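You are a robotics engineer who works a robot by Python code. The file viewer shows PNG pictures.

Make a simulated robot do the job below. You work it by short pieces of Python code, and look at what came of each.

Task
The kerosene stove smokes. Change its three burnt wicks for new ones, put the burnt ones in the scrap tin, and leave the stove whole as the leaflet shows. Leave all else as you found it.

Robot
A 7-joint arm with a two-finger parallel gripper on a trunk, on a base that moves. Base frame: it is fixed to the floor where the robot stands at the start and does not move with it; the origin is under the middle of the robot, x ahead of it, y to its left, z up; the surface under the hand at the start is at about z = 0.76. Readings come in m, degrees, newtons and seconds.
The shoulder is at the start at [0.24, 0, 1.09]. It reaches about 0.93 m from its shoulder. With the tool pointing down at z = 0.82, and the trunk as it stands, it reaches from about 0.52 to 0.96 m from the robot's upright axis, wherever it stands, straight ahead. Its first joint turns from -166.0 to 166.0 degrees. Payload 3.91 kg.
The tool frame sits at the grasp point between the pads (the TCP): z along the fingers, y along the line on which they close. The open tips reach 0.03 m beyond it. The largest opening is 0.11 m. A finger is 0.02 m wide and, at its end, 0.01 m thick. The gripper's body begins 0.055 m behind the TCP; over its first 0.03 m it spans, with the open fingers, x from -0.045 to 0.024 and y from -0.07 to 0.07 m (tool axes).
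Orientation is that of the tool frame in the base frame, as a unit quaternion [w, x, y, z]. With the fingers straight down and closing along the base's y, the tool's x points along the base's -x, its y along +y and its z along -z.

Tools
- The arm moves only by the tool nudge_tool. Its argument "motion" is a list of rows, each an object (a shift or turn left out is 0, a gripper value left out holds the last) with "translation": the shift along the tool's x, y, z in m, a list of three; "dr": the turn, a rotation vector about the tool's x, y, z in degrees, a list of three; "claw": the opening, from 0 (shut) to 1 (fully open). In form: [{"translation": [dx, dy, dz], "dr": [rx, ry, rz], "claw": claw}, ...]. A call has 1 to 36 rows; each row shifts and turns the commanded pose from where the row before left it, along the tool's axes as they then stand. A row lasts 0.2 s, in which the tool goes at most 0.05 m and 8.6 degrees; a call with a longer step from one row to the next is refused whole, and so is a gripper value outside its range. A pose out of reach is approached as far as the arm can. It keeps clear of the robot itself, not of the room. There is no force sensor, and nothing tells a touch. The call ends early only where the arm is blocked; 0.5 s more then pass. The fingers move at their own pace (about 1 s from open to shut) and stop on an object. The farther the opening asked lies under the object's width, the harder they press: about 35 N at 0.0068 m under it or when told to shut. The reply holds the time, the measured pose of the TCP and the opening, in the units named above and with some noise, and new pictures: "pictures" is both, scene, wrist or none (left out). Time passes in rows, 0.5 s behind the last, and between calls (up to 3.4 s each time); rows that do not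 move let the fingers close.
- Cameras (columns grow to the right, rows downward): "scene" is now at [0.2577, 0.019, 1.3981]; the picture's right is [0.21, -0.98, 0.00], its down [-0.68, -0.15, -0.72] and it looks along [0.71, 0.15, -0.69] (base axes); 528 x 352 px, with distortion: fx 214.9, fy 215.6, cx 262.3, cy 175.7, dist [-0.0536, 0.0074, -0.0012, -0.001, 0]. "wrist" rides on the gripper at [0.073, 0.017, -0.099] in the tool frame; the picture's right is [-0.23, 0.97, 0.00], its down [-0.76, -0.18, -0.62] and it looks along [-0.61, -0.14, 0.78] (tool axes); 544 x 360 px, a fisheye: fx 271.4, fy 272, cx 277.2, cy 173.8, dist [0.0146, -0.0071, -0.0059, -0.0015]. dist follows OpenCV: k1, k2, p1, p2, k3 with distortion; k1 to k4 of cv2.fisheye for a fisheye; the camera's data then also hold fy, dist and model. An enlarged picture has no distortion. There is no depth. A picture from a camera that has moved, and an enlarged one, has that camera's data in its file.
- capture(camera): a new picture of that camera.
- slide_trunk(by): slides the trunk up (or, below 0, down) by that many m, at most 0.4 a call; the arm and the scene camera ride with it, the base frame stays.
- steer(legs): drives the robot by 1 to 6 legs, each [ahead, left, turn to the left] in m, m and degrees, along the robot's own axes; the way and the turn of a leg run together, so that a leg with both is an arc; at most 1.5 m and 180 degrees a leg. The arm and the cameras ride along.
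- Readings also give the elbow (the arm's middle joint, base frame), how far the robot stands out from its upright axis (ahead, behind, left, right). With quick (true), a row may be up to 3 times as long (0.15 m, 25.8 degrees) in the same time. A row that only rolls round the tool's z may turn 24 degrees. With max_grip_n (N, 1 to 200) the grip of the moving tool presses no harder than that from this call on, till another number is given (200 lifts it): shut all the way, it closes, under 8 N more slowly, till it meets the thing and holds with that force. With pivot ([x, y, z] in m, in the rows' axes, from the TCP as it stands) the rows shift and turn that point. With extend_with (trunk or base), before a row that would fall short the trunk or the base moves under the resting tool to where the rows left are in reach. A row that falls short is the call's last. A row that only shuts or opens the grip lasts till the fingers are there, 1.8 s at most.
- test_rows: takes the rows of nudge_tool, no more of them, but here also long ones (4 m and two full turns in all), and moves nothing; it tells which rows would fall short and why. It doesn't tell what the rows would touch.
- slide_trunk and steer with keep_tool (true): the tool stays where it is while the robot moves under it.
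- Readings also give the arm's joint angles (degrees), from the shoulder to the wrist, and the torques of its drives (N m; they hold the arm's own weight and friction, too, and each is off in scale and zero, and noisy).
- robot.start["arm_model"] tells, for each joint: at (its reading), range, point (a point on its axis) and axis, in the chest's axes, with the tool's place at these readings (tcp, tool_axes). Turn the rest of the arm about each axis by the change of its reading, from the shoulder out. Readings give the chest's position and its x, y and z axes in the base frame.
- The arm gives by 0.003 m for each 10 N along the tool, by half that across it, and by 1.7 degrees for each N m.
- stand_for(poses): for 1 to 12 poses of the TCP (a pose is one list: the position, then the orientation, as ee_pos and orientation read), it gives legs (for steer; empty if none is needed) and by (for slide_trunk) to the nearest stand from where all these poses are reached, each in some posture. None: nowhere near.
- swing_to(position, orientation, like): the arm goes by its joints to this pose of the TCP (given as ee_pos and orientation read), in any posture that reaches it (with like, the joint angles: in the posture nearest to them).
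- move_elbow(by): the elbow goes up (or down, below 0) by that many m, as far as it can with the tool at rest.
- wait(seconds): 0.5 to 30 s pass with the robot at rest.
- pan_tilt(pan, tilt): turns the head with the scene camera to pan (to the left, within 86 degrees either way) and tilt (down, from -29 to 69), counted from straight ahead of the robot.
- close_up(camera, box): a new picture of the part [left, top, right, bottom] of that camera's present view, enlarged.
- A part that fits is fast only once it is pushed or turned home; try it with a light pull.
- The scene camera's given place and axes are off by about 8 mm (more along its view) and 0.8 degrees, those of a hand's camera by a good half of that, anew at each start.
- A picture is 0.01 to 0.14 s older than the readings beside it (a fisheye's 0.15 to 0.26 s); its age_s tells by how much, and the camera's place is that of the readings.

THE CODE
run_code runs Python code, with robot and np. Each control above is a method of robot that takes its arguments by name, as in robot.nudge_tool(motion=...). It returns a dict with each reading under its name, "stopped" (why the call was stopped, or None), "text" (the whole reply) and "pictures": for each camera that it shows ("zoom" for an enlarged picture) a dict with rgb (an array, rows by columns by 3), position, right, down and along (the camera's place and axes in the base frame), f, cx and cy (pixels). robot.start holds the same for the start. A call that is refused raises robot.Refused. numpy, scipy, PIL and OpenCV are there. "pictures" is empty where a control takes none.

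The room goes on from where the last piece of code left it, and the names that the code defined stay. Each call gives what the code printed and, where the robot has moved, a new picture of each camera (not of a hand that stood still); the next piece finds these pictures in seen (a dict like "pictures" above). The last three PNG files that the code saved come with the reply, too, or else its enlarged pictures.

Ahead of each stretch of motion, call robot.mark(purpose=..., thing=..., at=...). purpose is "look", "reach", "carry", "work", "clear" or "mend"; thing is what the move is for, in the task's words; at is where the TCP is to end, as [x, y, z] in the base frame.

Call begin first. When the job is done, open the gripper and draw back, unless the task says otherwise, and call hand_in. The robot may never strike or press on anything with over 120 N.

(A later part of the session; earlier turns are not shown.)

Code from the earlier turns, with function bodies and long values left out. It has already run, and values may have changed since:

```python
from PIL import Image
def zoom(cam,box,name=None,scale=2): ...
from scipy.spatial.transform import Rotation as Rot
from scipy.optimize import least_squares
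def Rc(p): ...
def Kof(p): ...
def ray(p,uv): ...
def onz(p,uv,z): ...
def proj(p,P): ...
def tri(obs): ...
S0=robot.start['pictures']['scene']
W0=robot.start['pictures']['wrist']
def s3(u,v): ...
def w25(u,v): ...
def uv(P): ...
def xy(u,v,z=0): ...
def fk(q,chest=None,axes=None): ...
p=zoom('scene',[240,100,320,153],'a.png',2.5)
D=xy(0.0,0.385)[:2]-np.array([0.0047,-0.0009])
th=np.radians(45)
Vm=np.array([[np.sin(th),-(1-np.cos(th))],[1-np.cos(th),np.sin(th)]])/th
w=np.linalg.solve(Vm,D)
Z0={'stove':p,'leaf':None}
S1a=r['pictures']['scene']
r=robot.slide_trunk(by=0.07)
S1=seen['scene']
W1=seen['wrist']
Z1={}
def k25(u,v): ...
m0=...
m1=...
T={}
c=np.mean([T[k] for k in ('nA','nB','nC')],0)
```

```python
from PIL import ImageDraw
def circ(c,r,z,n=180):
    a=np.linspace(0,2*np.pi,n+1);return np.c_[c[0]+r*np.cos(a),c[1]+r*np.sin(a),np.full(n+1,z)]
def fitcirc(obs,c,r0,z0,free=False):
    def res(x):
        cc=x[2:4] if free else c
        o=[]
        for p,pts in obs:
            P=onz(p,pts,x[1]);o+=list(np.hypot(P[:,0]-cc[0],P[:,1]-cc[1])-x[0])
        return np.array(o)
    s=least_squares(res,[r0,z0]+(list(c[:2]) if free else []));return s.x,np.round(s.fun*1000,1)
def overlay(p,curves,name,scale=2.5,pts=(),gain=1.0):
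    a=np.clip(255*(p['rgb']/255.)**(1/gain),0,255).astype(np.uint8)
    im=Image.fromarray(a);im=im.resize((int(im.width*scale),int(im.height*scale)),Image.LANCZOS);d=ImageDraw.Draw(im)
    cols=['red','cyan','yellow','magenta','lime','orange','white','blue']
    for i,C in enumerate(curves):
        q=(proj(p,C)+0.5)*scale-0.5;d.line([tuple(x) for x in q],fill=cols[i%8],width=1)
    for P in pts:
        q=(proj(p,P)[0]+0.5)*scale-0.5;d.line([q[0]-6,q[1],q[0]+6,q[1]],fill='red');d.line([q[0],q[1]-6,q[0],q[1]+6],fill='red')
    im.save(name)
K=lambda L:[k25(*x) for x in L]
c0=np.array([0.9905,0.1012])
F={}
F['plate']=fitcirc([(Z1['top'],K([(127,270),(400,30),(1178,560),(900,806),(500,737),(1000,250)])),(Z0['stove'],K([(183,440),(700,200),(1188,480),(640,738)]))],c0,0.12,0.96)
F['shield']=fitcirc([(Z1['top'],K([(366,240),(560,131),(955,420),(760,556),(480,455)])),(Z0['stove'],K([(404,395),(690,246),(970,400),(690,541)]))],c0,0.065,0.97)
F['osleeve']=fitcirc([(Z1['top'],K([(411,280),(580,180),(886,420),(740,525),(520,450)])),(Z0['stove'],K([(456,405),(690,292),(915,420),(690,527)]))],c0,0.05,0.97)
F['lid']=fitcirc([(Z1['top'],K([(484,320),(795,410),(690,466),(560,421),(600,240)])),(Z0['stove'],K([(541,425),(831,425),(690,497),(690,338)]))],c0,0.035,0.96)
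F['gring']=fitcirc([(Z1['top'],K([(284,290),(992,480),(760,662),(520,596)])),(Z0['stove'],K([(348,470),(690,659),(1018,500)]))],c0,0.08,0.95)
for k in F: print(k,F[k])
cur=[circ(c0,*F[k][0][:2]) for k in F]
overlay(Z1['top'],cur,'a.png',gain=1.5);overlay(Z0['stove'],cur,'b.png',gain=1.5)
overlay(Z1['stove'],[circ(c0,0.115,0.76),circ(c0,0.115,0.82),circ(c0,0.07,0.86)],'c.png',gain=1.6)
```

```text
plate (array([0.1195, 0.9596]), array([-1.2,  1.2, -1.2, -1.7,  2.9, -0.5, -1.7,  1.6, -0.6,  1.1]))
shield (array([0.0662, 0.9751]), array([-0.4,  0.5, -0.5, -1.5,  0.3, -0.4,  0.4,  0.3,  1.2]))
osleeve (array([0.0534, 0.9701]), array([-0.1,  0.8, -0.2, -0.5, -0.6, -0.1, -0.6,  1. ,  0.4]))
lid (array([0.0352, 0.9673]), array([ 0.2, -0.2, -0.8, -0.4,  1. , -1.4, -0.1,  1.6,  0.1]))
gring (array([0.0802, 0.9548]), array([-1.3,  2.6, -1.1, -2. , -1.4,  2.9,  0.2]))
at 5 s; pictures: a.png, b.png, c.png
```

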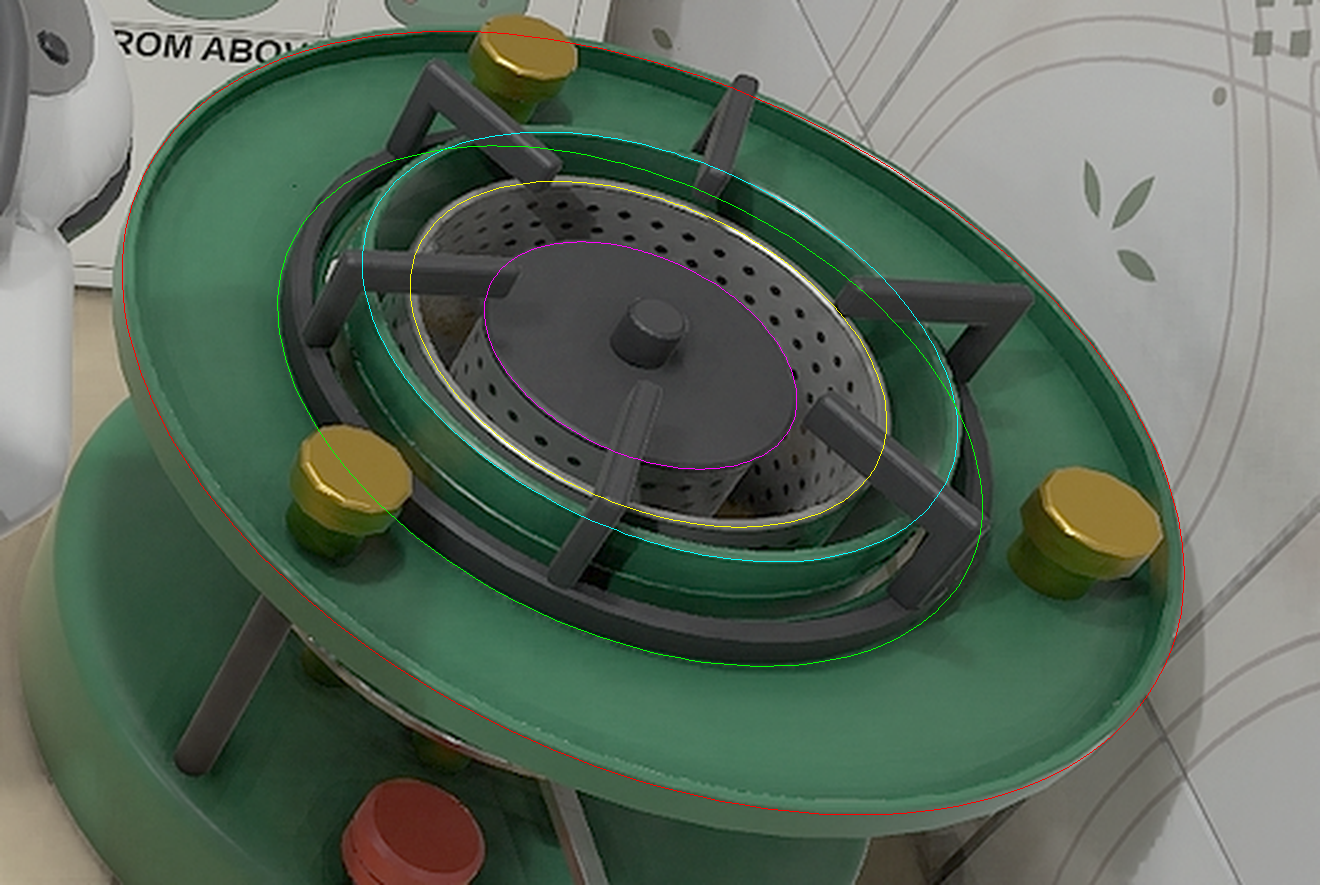

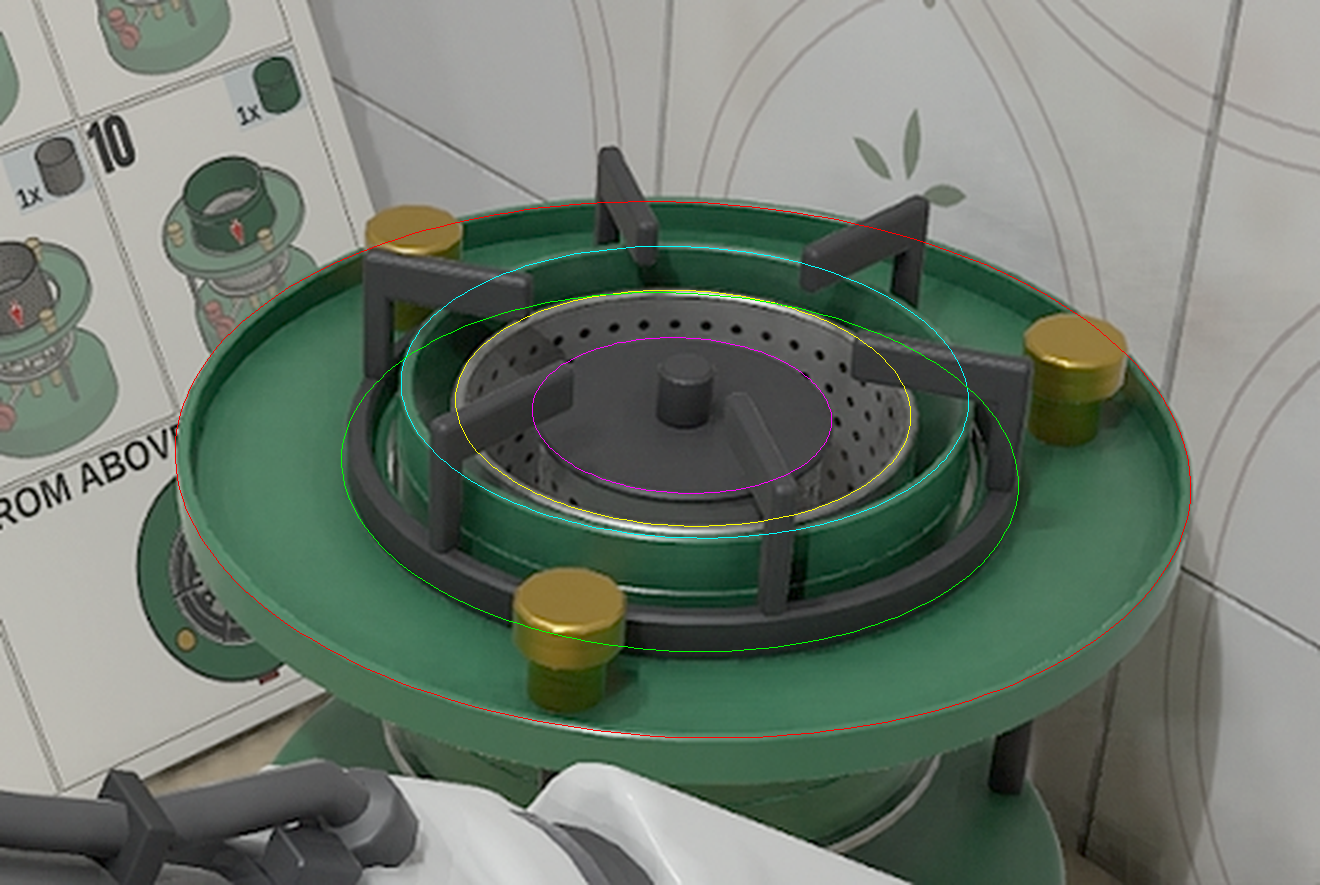

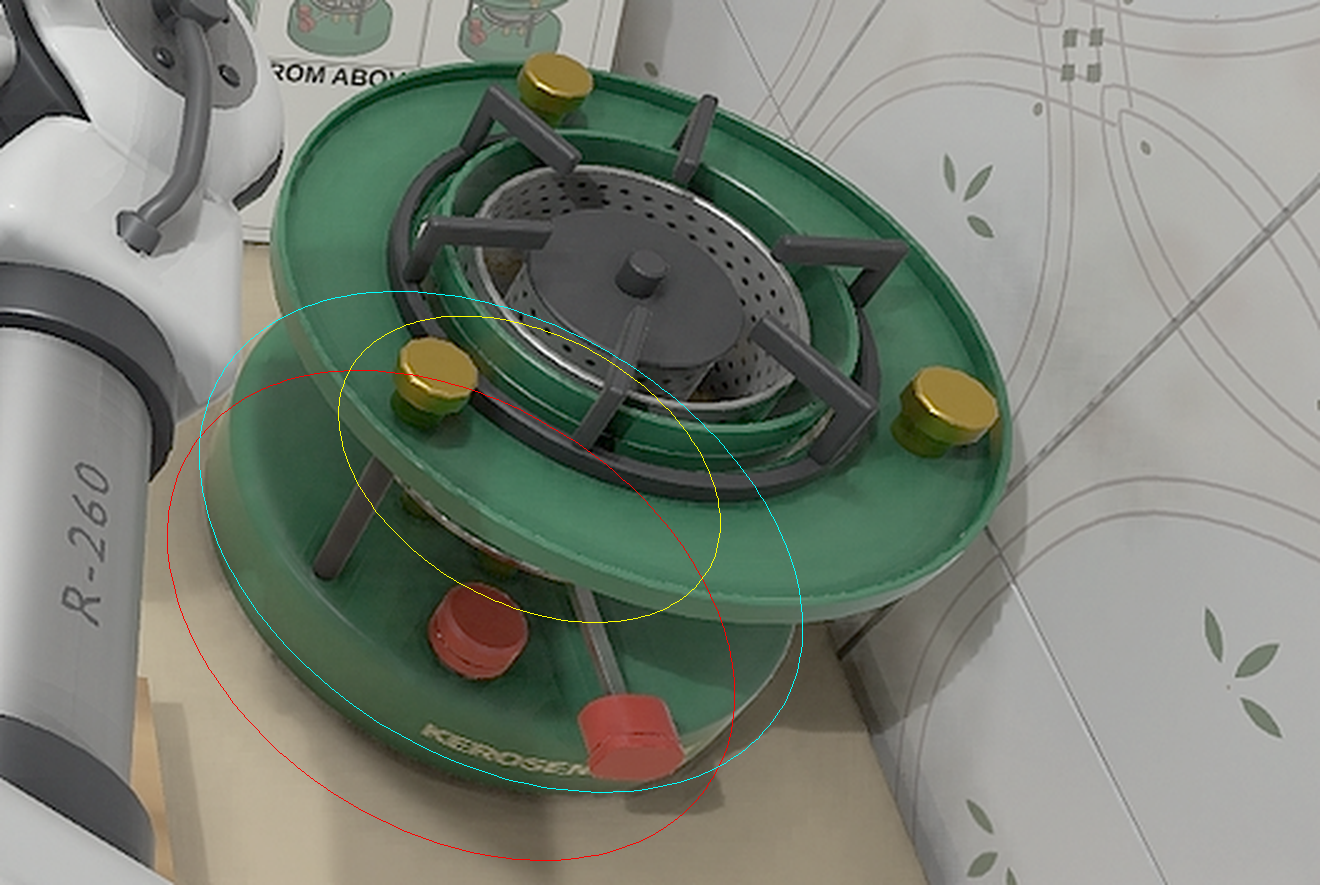

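```python
Z1['wblock']=zoom('wrist',[90,100,250,215],'a.png',2.5)
Z1['sfing']=zoom('scene',[120,205,220,265],'b.png',2.5)
Z1['wfR']=zoom('wrist',[350,80,470,190])
Z1['wfL']=zoom('wrist',[110,125,230,235])
im=Image.new('RGB',(Z1['wfR']['rgb'].shape[1]*2,Z1['wfR']['rgb'].shape[0]*4))
for i,k in enumerate(['wfR','wfL']):
    a=Image.fromarray(Z1[k]['rgb']);a=a.resize((a.width*2,a.height*2),Image.LANCZOS);im.paste(a,(0,i*a.height))
im.save('c.png')
for k in ['wblock','sfing','wfR','wfL']: print({kk:(v if kk!='rgb' else v.shape) for kk,v in Z1[k].items()})
print({kk:(v if kk!='rgb' else v.shape) for kk,v in W1.items()})
print(r['ee_pos'],r['orientation'])
```

```text
{'position': array([0.3644, 0.1984, 1.1855]), 'right': array([-0.5319,  0.8468, -0.    ]), 'down': array([0.6625, 0.4162, 0.6228]), 'along': array([ 0.5274,  0.3312, -0.7824]), 'f': 729.9, 'cx': 617.1, 'cy': 326.8, 'age_s': 0.189, 'rgb': (544, 544, 3)}
{'position': array([ 0.4615, -0.0382,  1.47  ]), 'right': array([ 0.8424, -0.5388, -0.0001]), 'down': array([-0.3733, -0.5836, -0.7211]), 'along': array([ 0.3885,  0.6075, -0.6928]), 'f': 1087.8, 'cx': 742.7, 'cy': -130.2, 'age_s': 0.022, 'rgb': (354, 528, 3)}
{'position': array([0.3644, 0.1984, 1.1855]), 'right': array([-0.5319,  0.8468, -0.    ]), 'down': array([0.6625, 0.4162, 0.6228]), 'along': array([ 0.5274,  0.3312, -0.7824]), 'f': 869.5, 'cx': -239.1, 'cy': 430.6, 'age_s': 0.189, 'rgb': (544, 544, 3)}
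{'position': array([0.3644, 0.1984, 1.1855]), 'right': array([-0.5319,  0.8468, -0.    ]), 'down': array([0.6625, 0.4162, 0.6228]), 'along': array([ 0.5274,  0.3312, -0.7824]), 'f': 1002.1, 'cx': 719.9, 'cy': 244.5, 'age_s': 0.189, 'rgb': (544, 544, 3)}
{'position': array([0.3644, 0.1984, 1.1855]), 'right': array([-0.5319,  0.8468, -0.    ]), 'down': array([0.6625, 0.4162, 0.6228]), 'along': array([ 0.5274,  0.3312, -0.7824]), 'f': 271.4, 'cx': 277.2, 'cy': 173.8, 'fy': 272.0, 'dist': array([ 0.0146, -0.0071, -0.0059, -0.0015]), 'model': 'fisheye', 'age_s': 0.189, 'rgb': (360, 544, 3)}
[0.4279, 0.2387, 1.0876] [0.0, -0.384, 0.923, -0.001]
at 5 s; pictures: a.png, b.png
```

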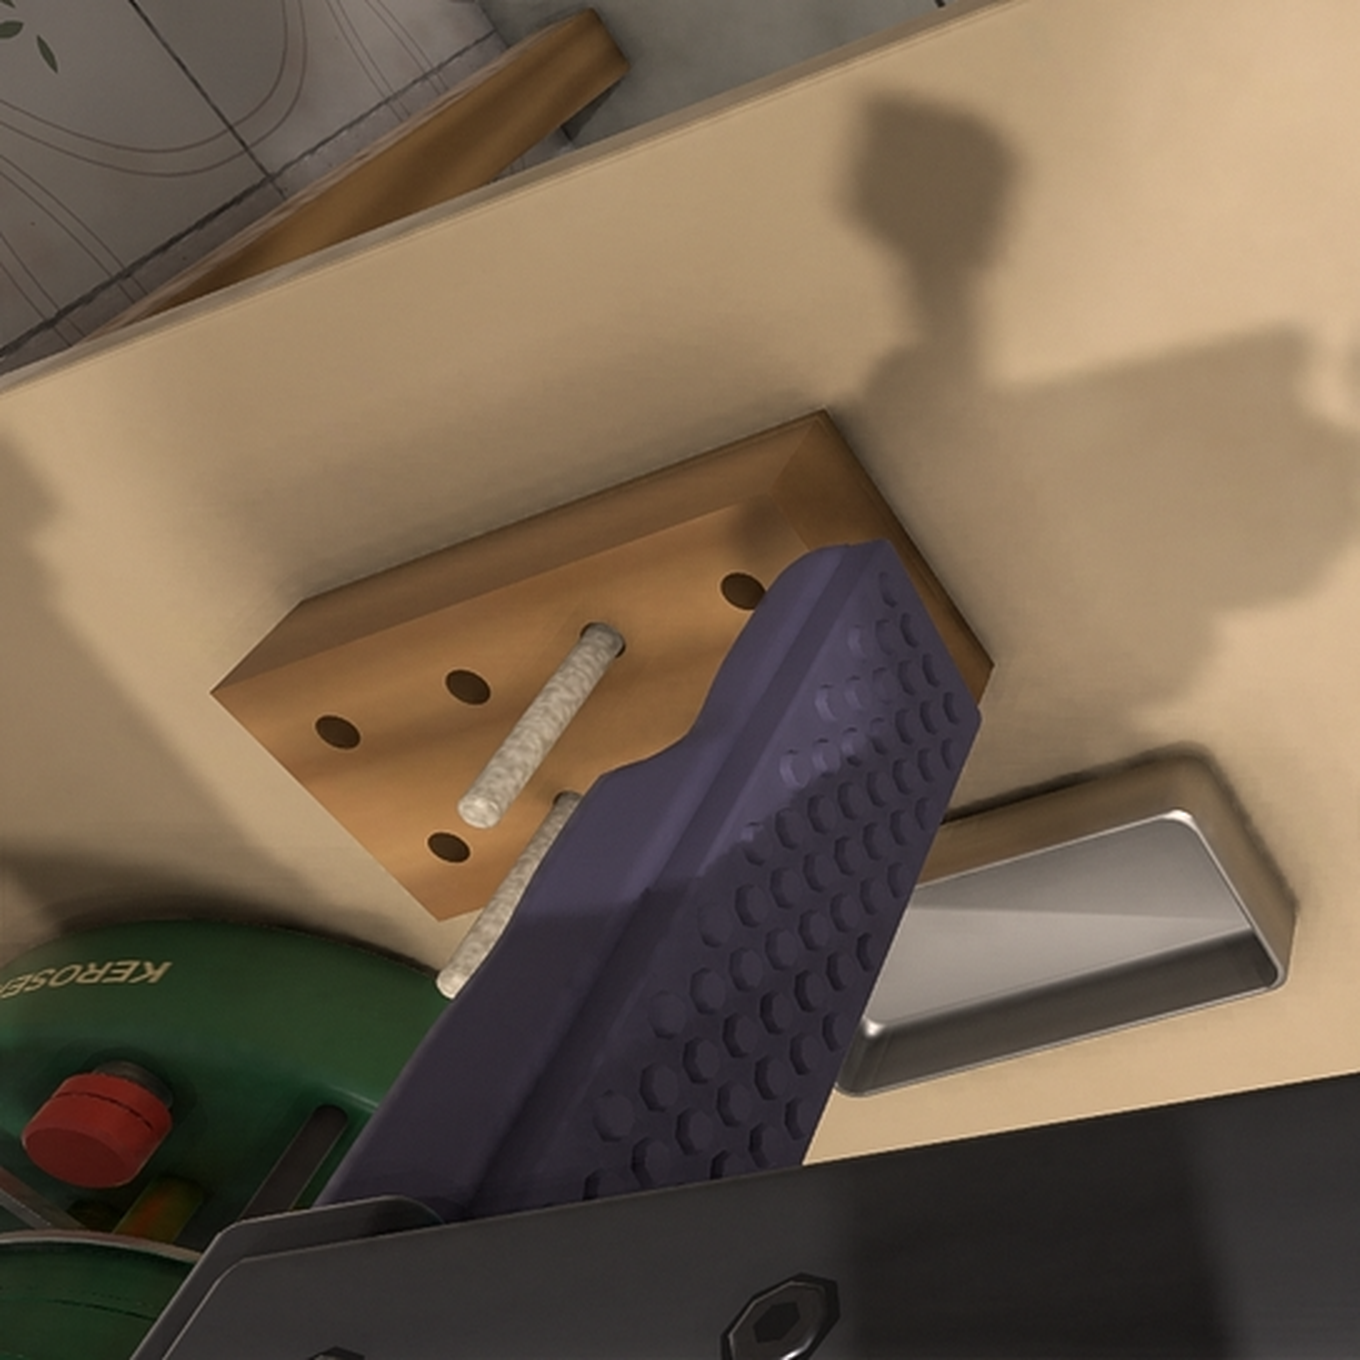

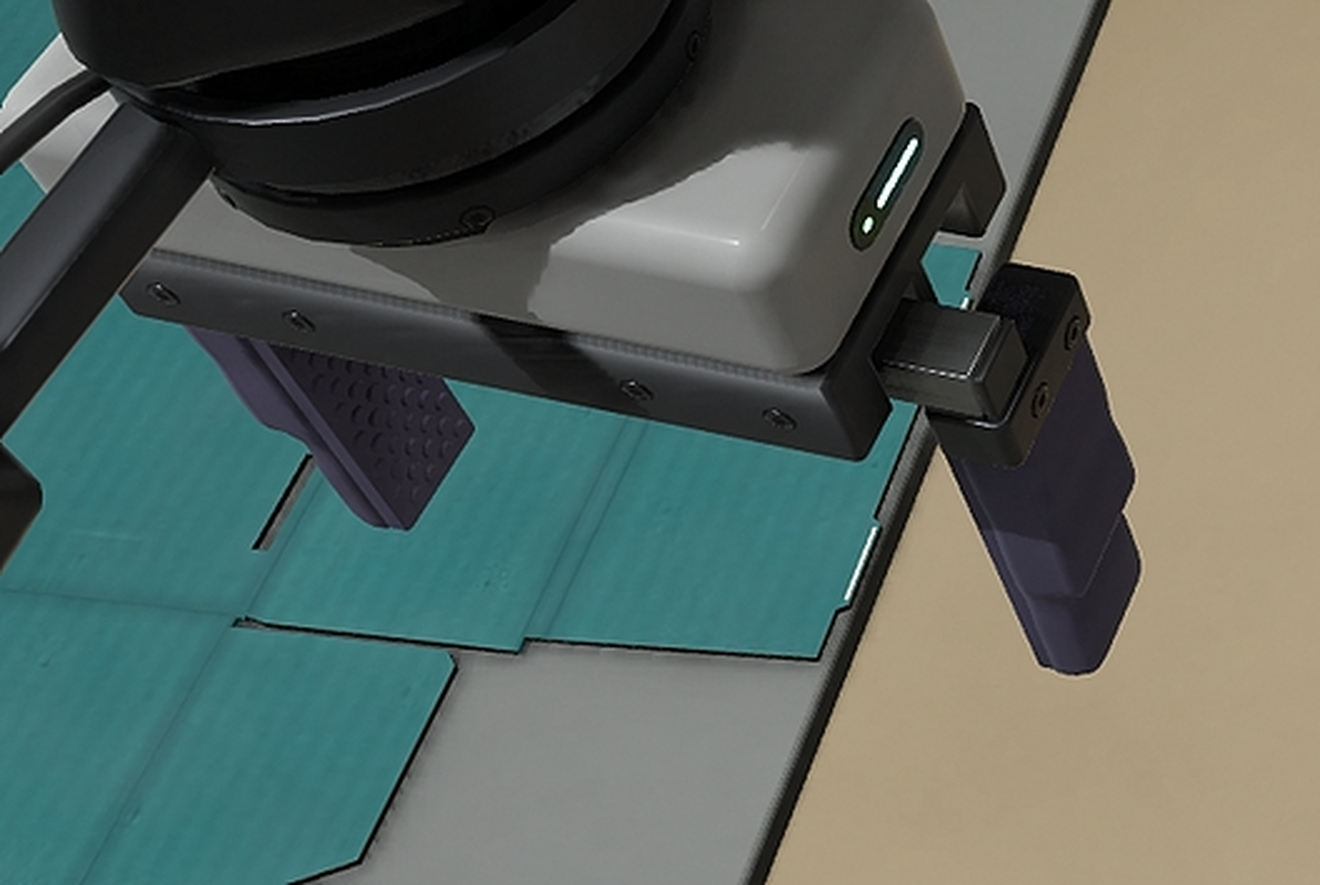

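```python
def show(p,name,scale=2,gain=1.0):
    a=np.clip(255*(p['rgb']/255.)**(1/gain),0,255).astype(np.uint8)
    im=Image.fromarray(a);im.resize((int(im.width*scale),int(im.height*scale)),Image.LANCZOS).save(name)
show(Z1['wfR'],'a.png',2,1.3);show(Z1['wfL'],'b.png',2,1.3);show(Z0['block'],'c.png',2.5)
```

```text
at 5 s; pictures: a.png, b.png, c.png
```

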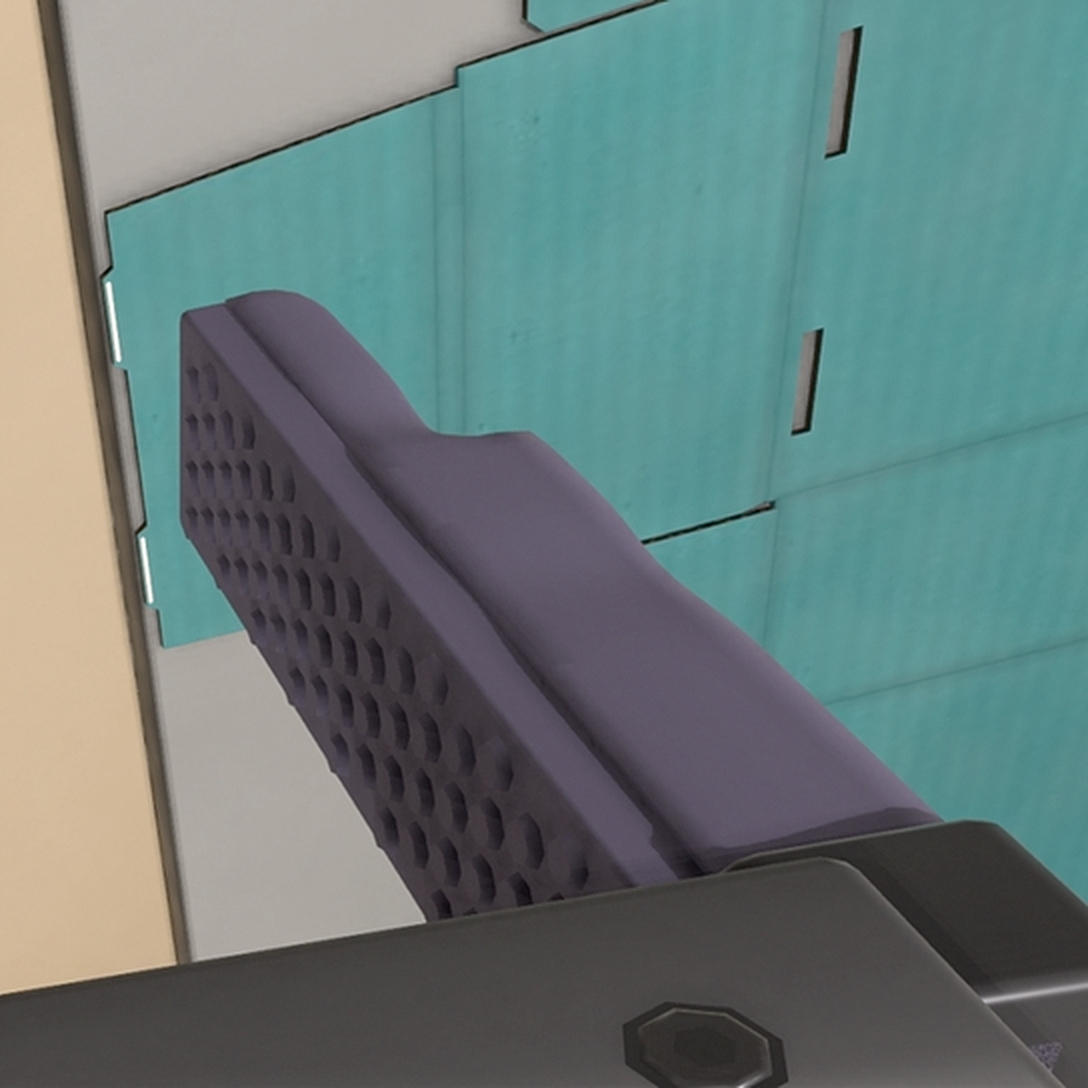

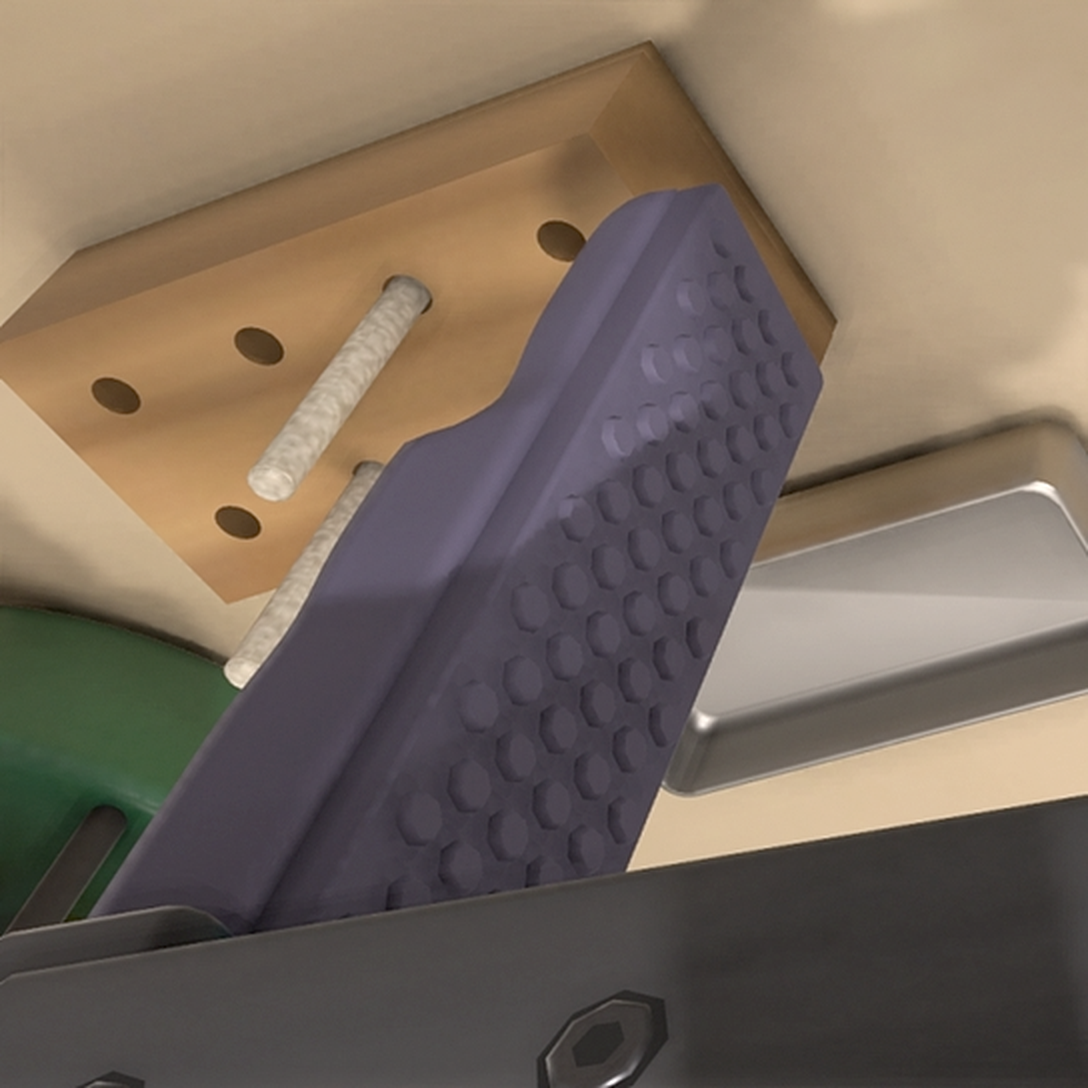

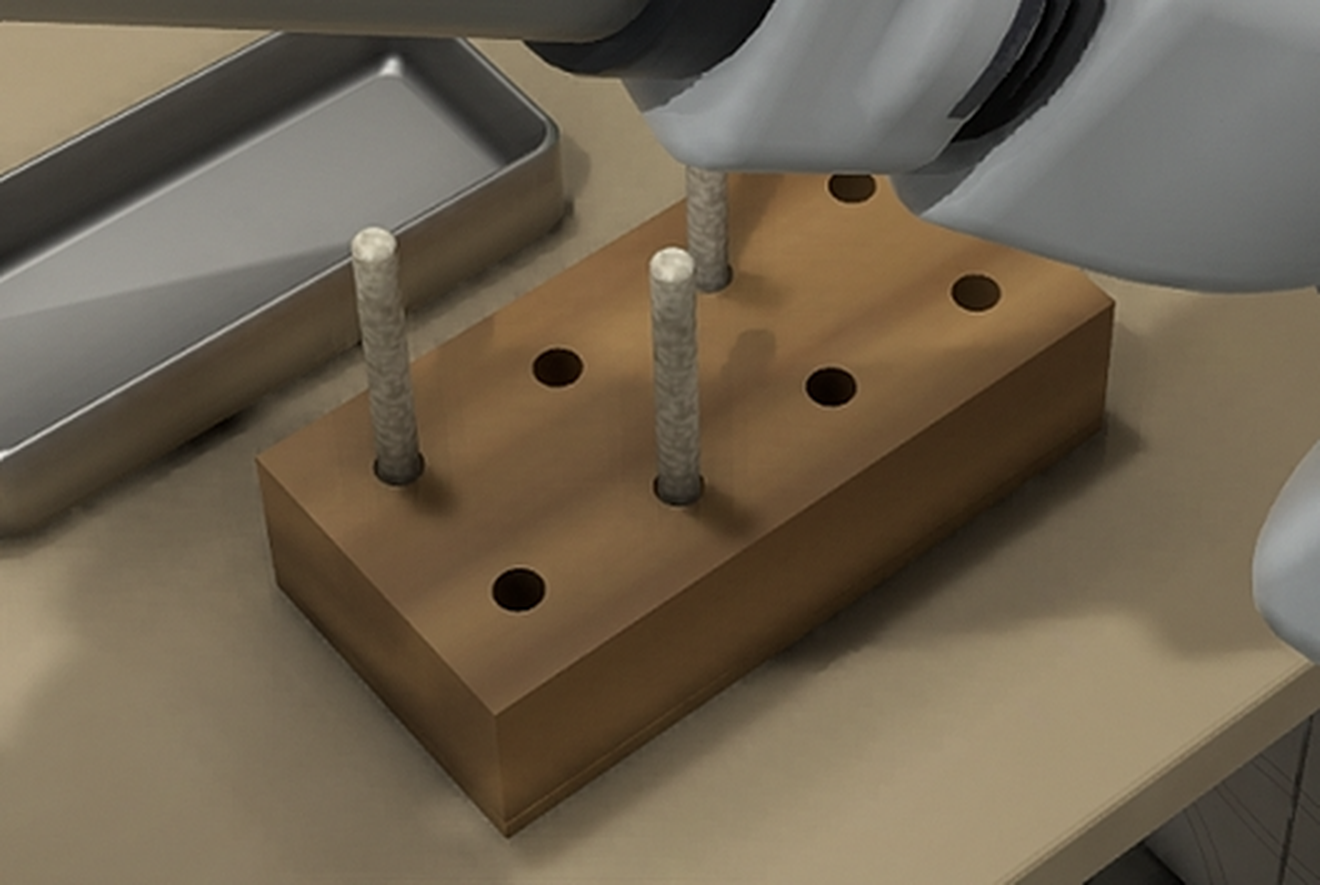

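```python
def q2R(q): return Rot.from_quat([q[1],q[2],q[3],q[0]]).as_matrix()
def R2q(R): q=Rot.from_matrix(R).as_quat();return [float(q[3]),float(q[0]),float(q[1]),float(q[2])]
CAL={'scene':np.zeros(6),'wrist':np.zeros(6)}
def cor(p,cal=None):
    cal=CAL[p['cam']] if cal is None else cal
    R=Rc(p);u_,_,vt=np.linalg.svd(R);R=u_@vt
    q=dict(p);q['position']=p['position']+R@cal[:3];R2=R@Rot.from_rotvec(cal[3:]).as_matrix()
    q['right'],q['down'],q['along']=R2[:,0],R2[:,1],R2[:,2];return q
for d_ in (Z0,Z1):
    for k,v in d_.items():
        if v is not None: v['cam']='wrist' if k[0]=='w' else 'scene'
for v in (S0,S1,S1a): v['cam']='scene'
for v in (W0,W1): v['cam']='wrist'
tool1=(np.array(r['ee_pos']),q2R(r['orientation']))
# nominal wrist mount in the tool frame
print(tool1[1].T@(W1['position']-tool1[0]),tool1[1].T@Rc(W1))
R0_=q2R(robot.start['orientation']);print(R0_.T@(W0['position']-robot.start['ee_pos']),R0_.T@Rc(W0))
OBS=[];TOBS=[]
def add(p,sc,**kw):
    for k,(u,v) in kw.items(): OBS.append((p,k,((u+.5)/sc-.5,(v+.5)/sc-.5)))
def addt(p,sc,tool,L):
    for P,(u,v) in L: TOBS.append((p,tool[0]+tool[1]@np.array(P),((u+.5)/sc-.5,(v+.5)/sc-.5)))
add(Z0['stove'],2.5,**m0);add(Z1['top'],2.5,**m1)
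add(Z0['block'],2.5,h1=(519,590),h2=(679,488),h3=(831,386),h4=(975,292),g4=(852,186),wh2=(672,263),bFL=(508,837),tFR=(1114,301),bFR=(1106,430),bBL=(277,586),tFL=(498,714))
add(Z1['wblock'],2.5,h1=(743,591),h2=(603,640),h3=(468,687),h4=(338,732),g4=(448,847),wh2=(479,812),bFL=(822,409),tFR=(211,692),bFR=(302,601),bBL=(994,666),tFL=(769,498))
add(Z1['sfing'],2.5,c1=(820,657),c2=(518,651),c3=(236,624),c4=(256,549))
add(Z1['wfR'],2,c1=(107,212),c2=(458,68),c4=(794,434))
addt(Z1['wfR'],2,tool1,[((.01,.055,.03),(183,312)),((-.01,.055,.03),(181,524))])
addt(Z1['wfL'],2,tool1,[((.01,-.055,.03),(719,184)),((-.01,-.055,.03),(822,377))])
addt(Z1['sfing'],2.5,tool1,[((.01,.055,.03),(408,529)),((-.01,.055,.03),(474,430)),((.01,-.055,.03),(1040,665))])
for p,P,q in TOBS: print(p['cam'],(proj(p,P)[0]-q)/p['f']*np.linalg.norm(P-p['position'])*1000)
for k in ['h1','h2','h3','h4','g4','wh2','bFL','tFR','bFR','bBL','tFL','c1','c2','c4']:
    print(k,tri([(p,q) for p,n,q in OBS if n==k]))
```

```text
[ 0.0734  0.0165 -0.0979] [[-0.2257 -0.7617 -0.6073]
 [ 0.9742 -0.1777 -0.1392]
 [-0.002  -0.6231  0.7822]]
[ 0.0745  0.0164 -0.0986] [[-0.2252 -0.7601 -0.6095]
 [ 0.9743 -0.1767 -0.1399]
 [-0.0014 -0.6253  0.7804]]
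wrist [1.1306 4.3121]
wrist [1.1755 5.6807]
wrist [-2.2667  4.2634]
wrist [-1.5515  5.86  ]
scene [2.8883 9.7612]
scene [3.6158 8.0231]
scene [2.3166 9.2309]
h1 (array([0.663 , 0.16  , 0.8198]), [0.007934849873596621, 0.007934849873596606])
h2 (array([0.6974, 0.1353, 0.8163]), [0.007883630087918647, 0.007883630087918455])
h3 (array([0.7318, 0.1103, 0.8142]), [0.008325777604057057, 0.008325777604057017])
h4 (array([0.7655, 0.0851, 0.8127]), [0.008455212485317757, 0.008455212485317876])
g4 (array([0.792 , 0.1171, 0.8113]), [0.008629544899675406, 0.008629544899675006])
wh2 (array([0.702 , 0.1356, 0.8793]), [0.008161948706125507, 0.008161948706125546])
bFL (array([0.63  , 0.1562, 0.784 ]), [0.007542660085599735, 0.007542660085599939])
tFR (array([0.77  , 0.0555, 0.812 ]), [0.008392260919025703, 0.008392260919025705])
bFR (array([0.7704, 0.055 , 0.7683]), [0.008251189858590685, 0.008251189858590833])
bBL (array([0.6812, 0.2201, 0.7806]), [0.007948613273739826, 0.007948613273739977])
tFL (array([0.6353, 0.1571, 0.8187]), [0.007141144344900343, 0.007141144344900381])
c1 (array([0.4087, 0.3815, 0.7954]), [0.00763769342285752, 0.007637693422857549])
c2 (array([0.349 , 0.4022, 0.8305]), [0.006808220518832843, 0.006808220518832899])
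c4 (array([0.3649, 0.2716, 1.0936]), [0.007988664531192973, 0.007988664531192895])
at 5 s; pictures: none, as the robot has not moved
```

```python
for i in range(4):
    rr=robot.capture(camera='wrist');pp=rr['pictures']['wrist'];print(rr.get('ee_pos'),rr.get('orientation'),pp['position'],pp['along'],pp['right'],rr.get('time_s'))
print(rr.keys(), rr['text'])
OBS=[o for o in OBS if o[1] not in('c2','c3','c4')]
def BA(verbose=True,sig=0.0006,tsig=0.001):
    names=sorted({n for p,n,q in OBS if sum(1 for o in OBS if o[1]==n)>1})
    X0=np.array([tri([(cor(p),q) for p,n2,q in OBS if n2==n])[0] for n in names]);idx={n:i for i,n in enumerate(names)}
    ob=[(p,idx[n],None,q) for p,n,q in OBS if n in idx]+[(p,-1,P,q) for p,P,q in TOBS]
    dc=np.array([ray(p,q)[0]@Rc(p) for p,i,P,q in ob]);dc/=np.linalg.norm(dc,axis=1)[:,None]
    Rs=np.array([Rc(cor(p,np.zeros(6))) for p,i,P,q in ob]);ps=np.array([p['position'] for p,i,P,q in ob]);isw=np.array([p['cam']=='wrist' for p,i,P,q in ob])
    ii=np.array([i for p,i,P,q in ob]);PF=np.array([P if P is not None else np.zeros(3) for p,i,P,q in ob])
    def err(x):
        X=x[12:].reshape(-1,3);P=np.where(ii[:,None]>=0,X[np.maximum(ii,0)],PF)
        c=np.einsum('nji,nj->ni',Rs,P-ps)-np.where(isw[:,None],x[6:9],x[0:3])
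        d=np.where(isw[:,None],dc@Rot.from_rotvec(x[9:12]).as_matrix().T,dc@Rot.from_rotvec(x[3:6]).as_matrix().T)
        return np.cross(c,d)
    wt=np.where(ii>=0,1/sig,1/tsig)*np.where(isw,1.5,1.0)
    pri=np.array([.005,.005,.008]+[np.radians(.6)]*3+[.003,.003,.005]+[np.radians(.35)]*3)
    def res(x): return np.r_[(err(x)*wt[:,None]).ravel(),x[:12]/pri]
    s=least_squares(res,np.r_[CAL['scene'],CAL['wrist'],X0.ravel()],loss='soft_l1',f_scale=2.0,x_scale=0.001)
    CAL['scene']=s.x[:6].copy();CAL['wrist']=s.x[6:12].copy()
    PT={n:s.x[12+3*i:15+3*i].copy() for n,i in idx.items()}
    e=np.linalg.norm(err(s.x),axis=1)*1000
    sd=np.sqrt(np.diag(np.linalg.inv(s.jac.T@s.jac)))
    for j,k in enumerate(('scene','wrist')): print(k,CAL[k][:3]*1000,np.degrees(CAL[k][3:]),'sd',np.round(sd[6*j:6*j+3]*1000,1),np.round(np.degrees(sd[6*j+3:6*j+6]),2))
    if verbose:
        for n,i in idx.items(): print(n,PT[n],np.round(sd[12+3*i:15+3*i]*1000,1),np.round(e[ii==i],1))
    print('tool',np.round(e[ii<0],1),'rms',np.sqrt(np.mean(e**2)))
    return PT
PT=BA()
```

```text
None None [0.3644 0.1984 1.1855] [ 0.5274  0.3312 -0.7824] [-0.5319  0.8468 -0.    ] None
None None [0.3644 0.1984 1.1855] [ 0.5274  0.3312 -0.7824] [-0.5319  0.8468 -0.    ] None
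None None [0.3644 0.1984 1.1855] [ 0.5274  0.3312 -0.7824] [-0.5319  0.8468 -0.    ] None
None None [0.3644 0.1984 1.1855] [ 0.5274  0.3312 -0.7824] [-0.5319  0.8468 -0.    ] None
dict_keys(['stopped', 'text', 'taken', 'pictures']) taken
scene [2.9346 3.1747 0.3341] [-0.5976  0.0616  0.1135] sd [2.5 2.3 4.6] [0.24 0.32 0.22]
wrist [-0.9776  4.8507 -3.8975] [-0.1892  0.1713  0.2562] sd [0.9 0.9 1. ] [0.28 0.28 0.2 ]
bBL [0.6921 0.2218 0.7615] [ 8.9  2.4 11.1] [0.4 0.2]
bFL [0.6398 0.1555 0.7632] [6.7 1.6 9.6] [0.2 0.1]
bFR [0.7746 0.0518 0.7588] [10.2  3.1 10.5] [0.2 0.1]
c1 [0.4095 0.3966 0.7613] [1.6 5.4 9.9] [0.3 0.1]
g4 [0.7933 0.1149 0.8061] [10.4  2.2  9.3] [0. 0.]
h1 [0.67   0.1589 0.8062] [7.  1.5 8.5] [0.2 0.1]
h2 [0.7026 0.1335 0.806 ] [7.8 1.7 8.6] [0.2 0.1]
h3 [0.7355 0.108  0.8059] [8.7 2.1 8.8] [0.2 0.1]
h4 [0.7678 0.0825 0.8061] [9.5 2.5 9. ] [0.1 0.1]
i1 [1.008  0.1369 0.9749] [7.4 3.5 4.3] [0.5 0.5]
i2 [1.0413 0.1136 0.9746] [7.9 3.8 4.6] [0.1 0.1]
i3 [1.0359 0.0737 0.9746] [7.8 4.  4.8] [0.1 0.1]
i4 [1.0025 0.0574 0.9715] [7.1 4.  4.6] [0.1 0.1]
i5 [0.9714 0.082  0.971 ] [6.6 3.7 4.3] [0. 0.]
i6 [0.976  0.1223 0.9719] [6.7 3.5 4.1] [0.1 0.1]
knob [1.007  0.0977 0.9555] [7.3 3.8 4.6] [0.2 0.2]
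nA [0.9081 0.1088 0.954 ] [5.6 3.3 3.8] [0.4 0.4]
nB [1.0634 0.1762 0.9542] [8.5 3.6 4.7] [0. 0.]
nC [1.0481 0.007  0.9511] [8.1 4.6 5.4] [0. 0.]
o1 [1.0144 0.177  0.9732] [7.5 3.4 4.2] [0.5 0.5]
o2 [1.0815 0.1297 0.9718] [8.8 3.9 4.9] [0.3 0.3]
o3 [1.0747 0.0497 0.9705] [8.6 4.4 5.2] [0.1 0.1]
o4 [1.0009 0.0176 0.9709] [7.1 4.3 4.8] [0. 0.]
o5 [0.9334 0.0664 0.9722] [5.9 3.6 4.1] [0.5 0.5]
o6 [0.9413 0.1459 0.973 ] [6.2 3.2 3.9] [0.7 0.7]
tFL [0.6432 0.1561 0.8031] [6.3 1.5 8.3] [0.5 0.2]
tFR [0.772  0.0526 0.8055] [9.6 3.  9. ] [0.2 0.1]
wh2 [0.7033 0.1335 0.8747] [7.1 1.6 6.5] [0.2 0.1]
tool [0.4 0.4 0.6 0.6 0.7 0.7 0.8] rms 0.32698878091286376
at 5 s; pictures: none, as the robot has not moved
```

```python
def Ryaw(psi,tilt=None):
    a=np.radians(psi);R=np.array([[np.cos(a),np.sin(a),0],[np.sin(a),-np.cos(a),0],[0,0,-1.]])
    return R if tilt is None else Rot.from_rotvec(np.radians(tilt)).as_matrix()@R
def yawof(R): return np.degrees(np.arctan2(R[1,0],R[0,0]))%360
CMD={'p':np.array([0.4275,0.2390,1.0872]),'R':Ryaw(225.2),'claw':1.0}
LOG=[]
def path(wps,blend=0.04):
    P=[np.array(CMD['p'])]+[np.array(w,float) for w in wps];out=[P[0]]
    for i in range(1,len(P)-1):
        a,b,c=P[i-1],P[i],P[i+1];l1,l2=np.linalg.norm(b-a),np.linalg.norm(c-b)
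        bl=blend[i-1] if hasattr(blend,'__len__') else blend
        d1=min(bl,l1*(0.95 if i==1 else .5));d2=min(bl,l2*(0.95 if i==len(P)-2 else .5))
        s=b+(a-b)*d1/max(l1,1e-9);e=b+(c-b)*d2/max(l2,1e-9)
        for t in np.linspace(0,1,15): out.append((1-t)**2*s+2*t*(1-t)*b+t*t*e)
    out.append(P[-1]);out=np.array(out);s=np.r_[0,np.cumsum(np.linalg.norm(np.diff(out,axis=0),axis=1))]
    return out,s
def plan(wps,R=None,claw=None,v=0.048,v0=0.02,v1=0.012,acc=0.014,blend=0.04,rspan=(0,1),cspan=(0,0.7),slow0=0,slow1=0,rmax=8.0):
    pts,s=path(wps,blend);L=s[-1];R0=CMD['R'];R=R0 if R is None else R
    rv=Rot.from_matrix(R0.T@R).as_rotvec();ang=np.degrees(np.linalg.norm(rv))
    g=np.linspace(0,max(L,1e-6),600)
    vv=np.minimum(v,np.minimum(np.sqrt(v0**2+2*acc*np.maximum(g-slow0,0)),np.sqrt(v1**2+2*acc*np.maximum(L-g-slow1,0))))
    fr=np.clip((g/g[-1]-rspan[0])/(rspan[1]-rspan[0]),0,1)
    dt=np.maximum(np.diff(g)/vv[1:],np.diff(fr)*ang/rmax);t=np.r_[0,np.cumsum(dt)];n=max(1,int(np.ceil(t[-1]-1e-6)))
    tt=np.linspace(0,t[-1],n+1)[1:];ss=np.interp(tt,t,g);ff=np.interp(tt,t,fr)
    rows=[];p=CMD['p'].copy();Rr=R0.copy();c0_=CMD['claw'];poses=[]
    for k in range(n):
        pn=np.array([np.interp(ss[k],s,pts[:,j]) for j in range(3)]) if L>1e-6 else p
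        Rn=R0@Rot.from_rotvec(rv*ff[k]).as_matrix()
        row={'translation':[float(x) for x in Rr.T@(pn-p)],'dr':[float(x) for x in np.degrees(Rot.from_matrix(Rr.T@Rn).as_rotvec())]}
        if claw is not None: row['claw']=float(c0_+(claw-c0_)*np.clip((ss[k]/g[-1]-cspan[0])/(cspan[1]-cspan[0]),0,1))
        rows.append(row);p,Rr=pn,Rn;poses.append((pn,Rn))
    return rows,poses
def status(r):
    pm=np.array(r['ee_pos']);Rm=q2R(r['orientation'])
    print('t',r['time_s'],'pos',pm,'err mm',np.round((pm-CMD['p'])*1000,1),'rot err',np.round(np.degrees(Rot.from_matrix(Rm@CMD['R'].T).as_rotvec()),2),'yaw',round(yawof(Rm),1),'gap',r['finger_gap'],'stopped',r['stopped'])
    print('  q',r['joint angles'],'tq',r['joint torques'],'elbow uv',uv(r['elbow']),r['elbow'][2],'chest z',r['chest position'][2])
def run(rows,poses,**kw):
    global last
    assert len(rows)<=36,len(rows)
    r=robot.nudge_tool(motion=rows,**kw);last=r
    CMD['p'],CMD['R']=poses[-1][0].copy(),poses[-1][1].copy()
    for row in rows:
        if 'claw' in row: CMD['claw']=row['claw']
    LOG.append((dict(CMD),{k:v for k,v in r.items() if k!='pictures'}));status(r)
    if r['stopped']: print(r['text']);raise RuntimeError('stopped')
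    return r
def go(wps,R=None,claw=None,grip=None,**kw):
    rows,poses=plan(wps,R,claw,**kw)
    return run(rows,poses,**({} if grip is None else {'max_grip_n':grip}))
def grip(claw,n=None):
    return run([{'claw':float(claw)}],[(CMD['p'],CMD['R'])],**({} if n is None else {'max_grip_n':n}))
def zm(cam,box,name=None,scale=2,gain=1.0):
    p=robot.close_up(camera=cam,box=[int(round(b)) for b in box])['pictures']['zoom'];p['cam']=cam
    if name: show(p,name,scale,gain)
    return p
def cap(cam):
    p=robot.capture(camera=cam)['pictures'][cam];p['cam']=cam;return p
def zat(cam,P,half,name=None,scale=2,gain=1.0):
    f=cap(cam);c=proj(cor(f),P)[0];H,W=f['rgb'].shape[:2];hx,hy=(half,half) if cam=='wrist' else (half,half*2/3)
    return zm(cam,[max(0,c[0]-hx),max(0,c[1]-hy),min(W,c[0]+hx),min(H,c[1]+hy)],name,scale,gain)
C=np.array([1.007,0.098,0.])
def pol(r_,a,z,c=None):
    c=C if c is None else c;return np.array([c[0]+r_*np.cos(np.radians(a)),c[1]+r_*np.sin(np.radians(a)),z])
tgt=pol(0.05,24,1.04)
rows,poses=plan([tgt],Ryaw(204),0.3)
print(len(rows),robot.test_rows(motion=rows)['text'])
robot.mark(purpose='reach',thing='pan support of the stove',at=[float(x) for x in pol(0.05,24,0.988)])
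mid=CMD['p']+(tgt-CMD['p'])*0.55
r=go([mid],Ryaw(213.5),0.6,cspan=(0,1),v1=0.02)
```

```text
15 every row is in reach
t 7.1 pos [0.771  0.1722 1.0625] err mm [-0.3 -0.4  1.3] rot err [0.11 0.03 0.33] yaw 213.8 gap 0.0665 stopped None
  q [69.9, 94.8, -75.5, 123.4, 102.1, -99.2, 66.6] tq [-0.68, 12.34, 7.45, -1.24, -0.14, -0.1, 0.0] elbow uv [0.3616 0.737 ] 1.1988 chest z 1.1617
at 7 s; pictures: scene, wrist
```

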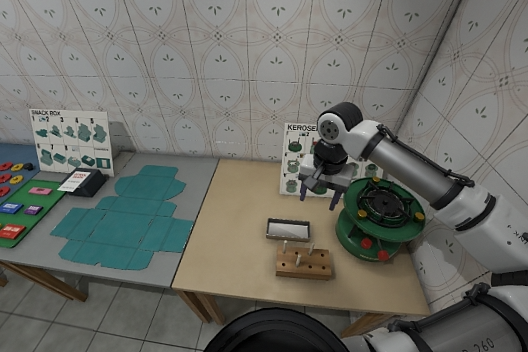

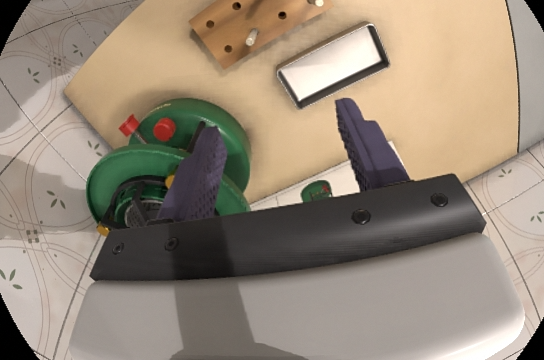

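```python
Z2={}
def toolof(p):
    R=Rc(cor(p,np.zeros(6)))@MOUNT_R.T;return p['position']-R@MOUNT_P,R
W2=cap('wrist');S2=cap('scene')
MS=[(W0,robot.start),(W1,{'ee_pos':tool1[0],'orientation':R2q(tool1[1])}),(W2,last)]
def mount():
    global MOUNT_P,MOUNT_R
    Ps=[q2R(r_['orientation']).T@(p['position']-r_['ee_pos']) for p,r_ in MS];Rs=Rot.from_matrix([q2R(r_['orientation']).T@Rc(cor(p,np.zeros(6))) for p,r_ in MS])
    MOUNT_P=np.mean(Ps,0);MOUNT_R=Rs.mean().as_matrix();print(MOUNT_P,np.std(Ps,0),np.degrees((Rs*Rs.mean().inv()).as_rotvec()).std(0))
W0['cam']='wrist';mount()
Z2['sblock']=zm('scene',[258,212,348,285],'a.png',2.5)
Z2['wblock']=zm('wrist',[180,0,340,100],'b.png',2)
Z2['sfing']=zm('scene',[285,165,365,218],'c.png',2.5)
Z2['wstove']=zm('wrist',[80,90,250,240])
Z2['wtin']=zm('wrist',[265,10,400,125])
```

```text
[ 0.0737  0.0168 -0.0982] [0.0006 0.0006 0.0003] [0.0768 0.0852 0.0641]
at 7 s; pictures: a.png, b.png, c.png
```

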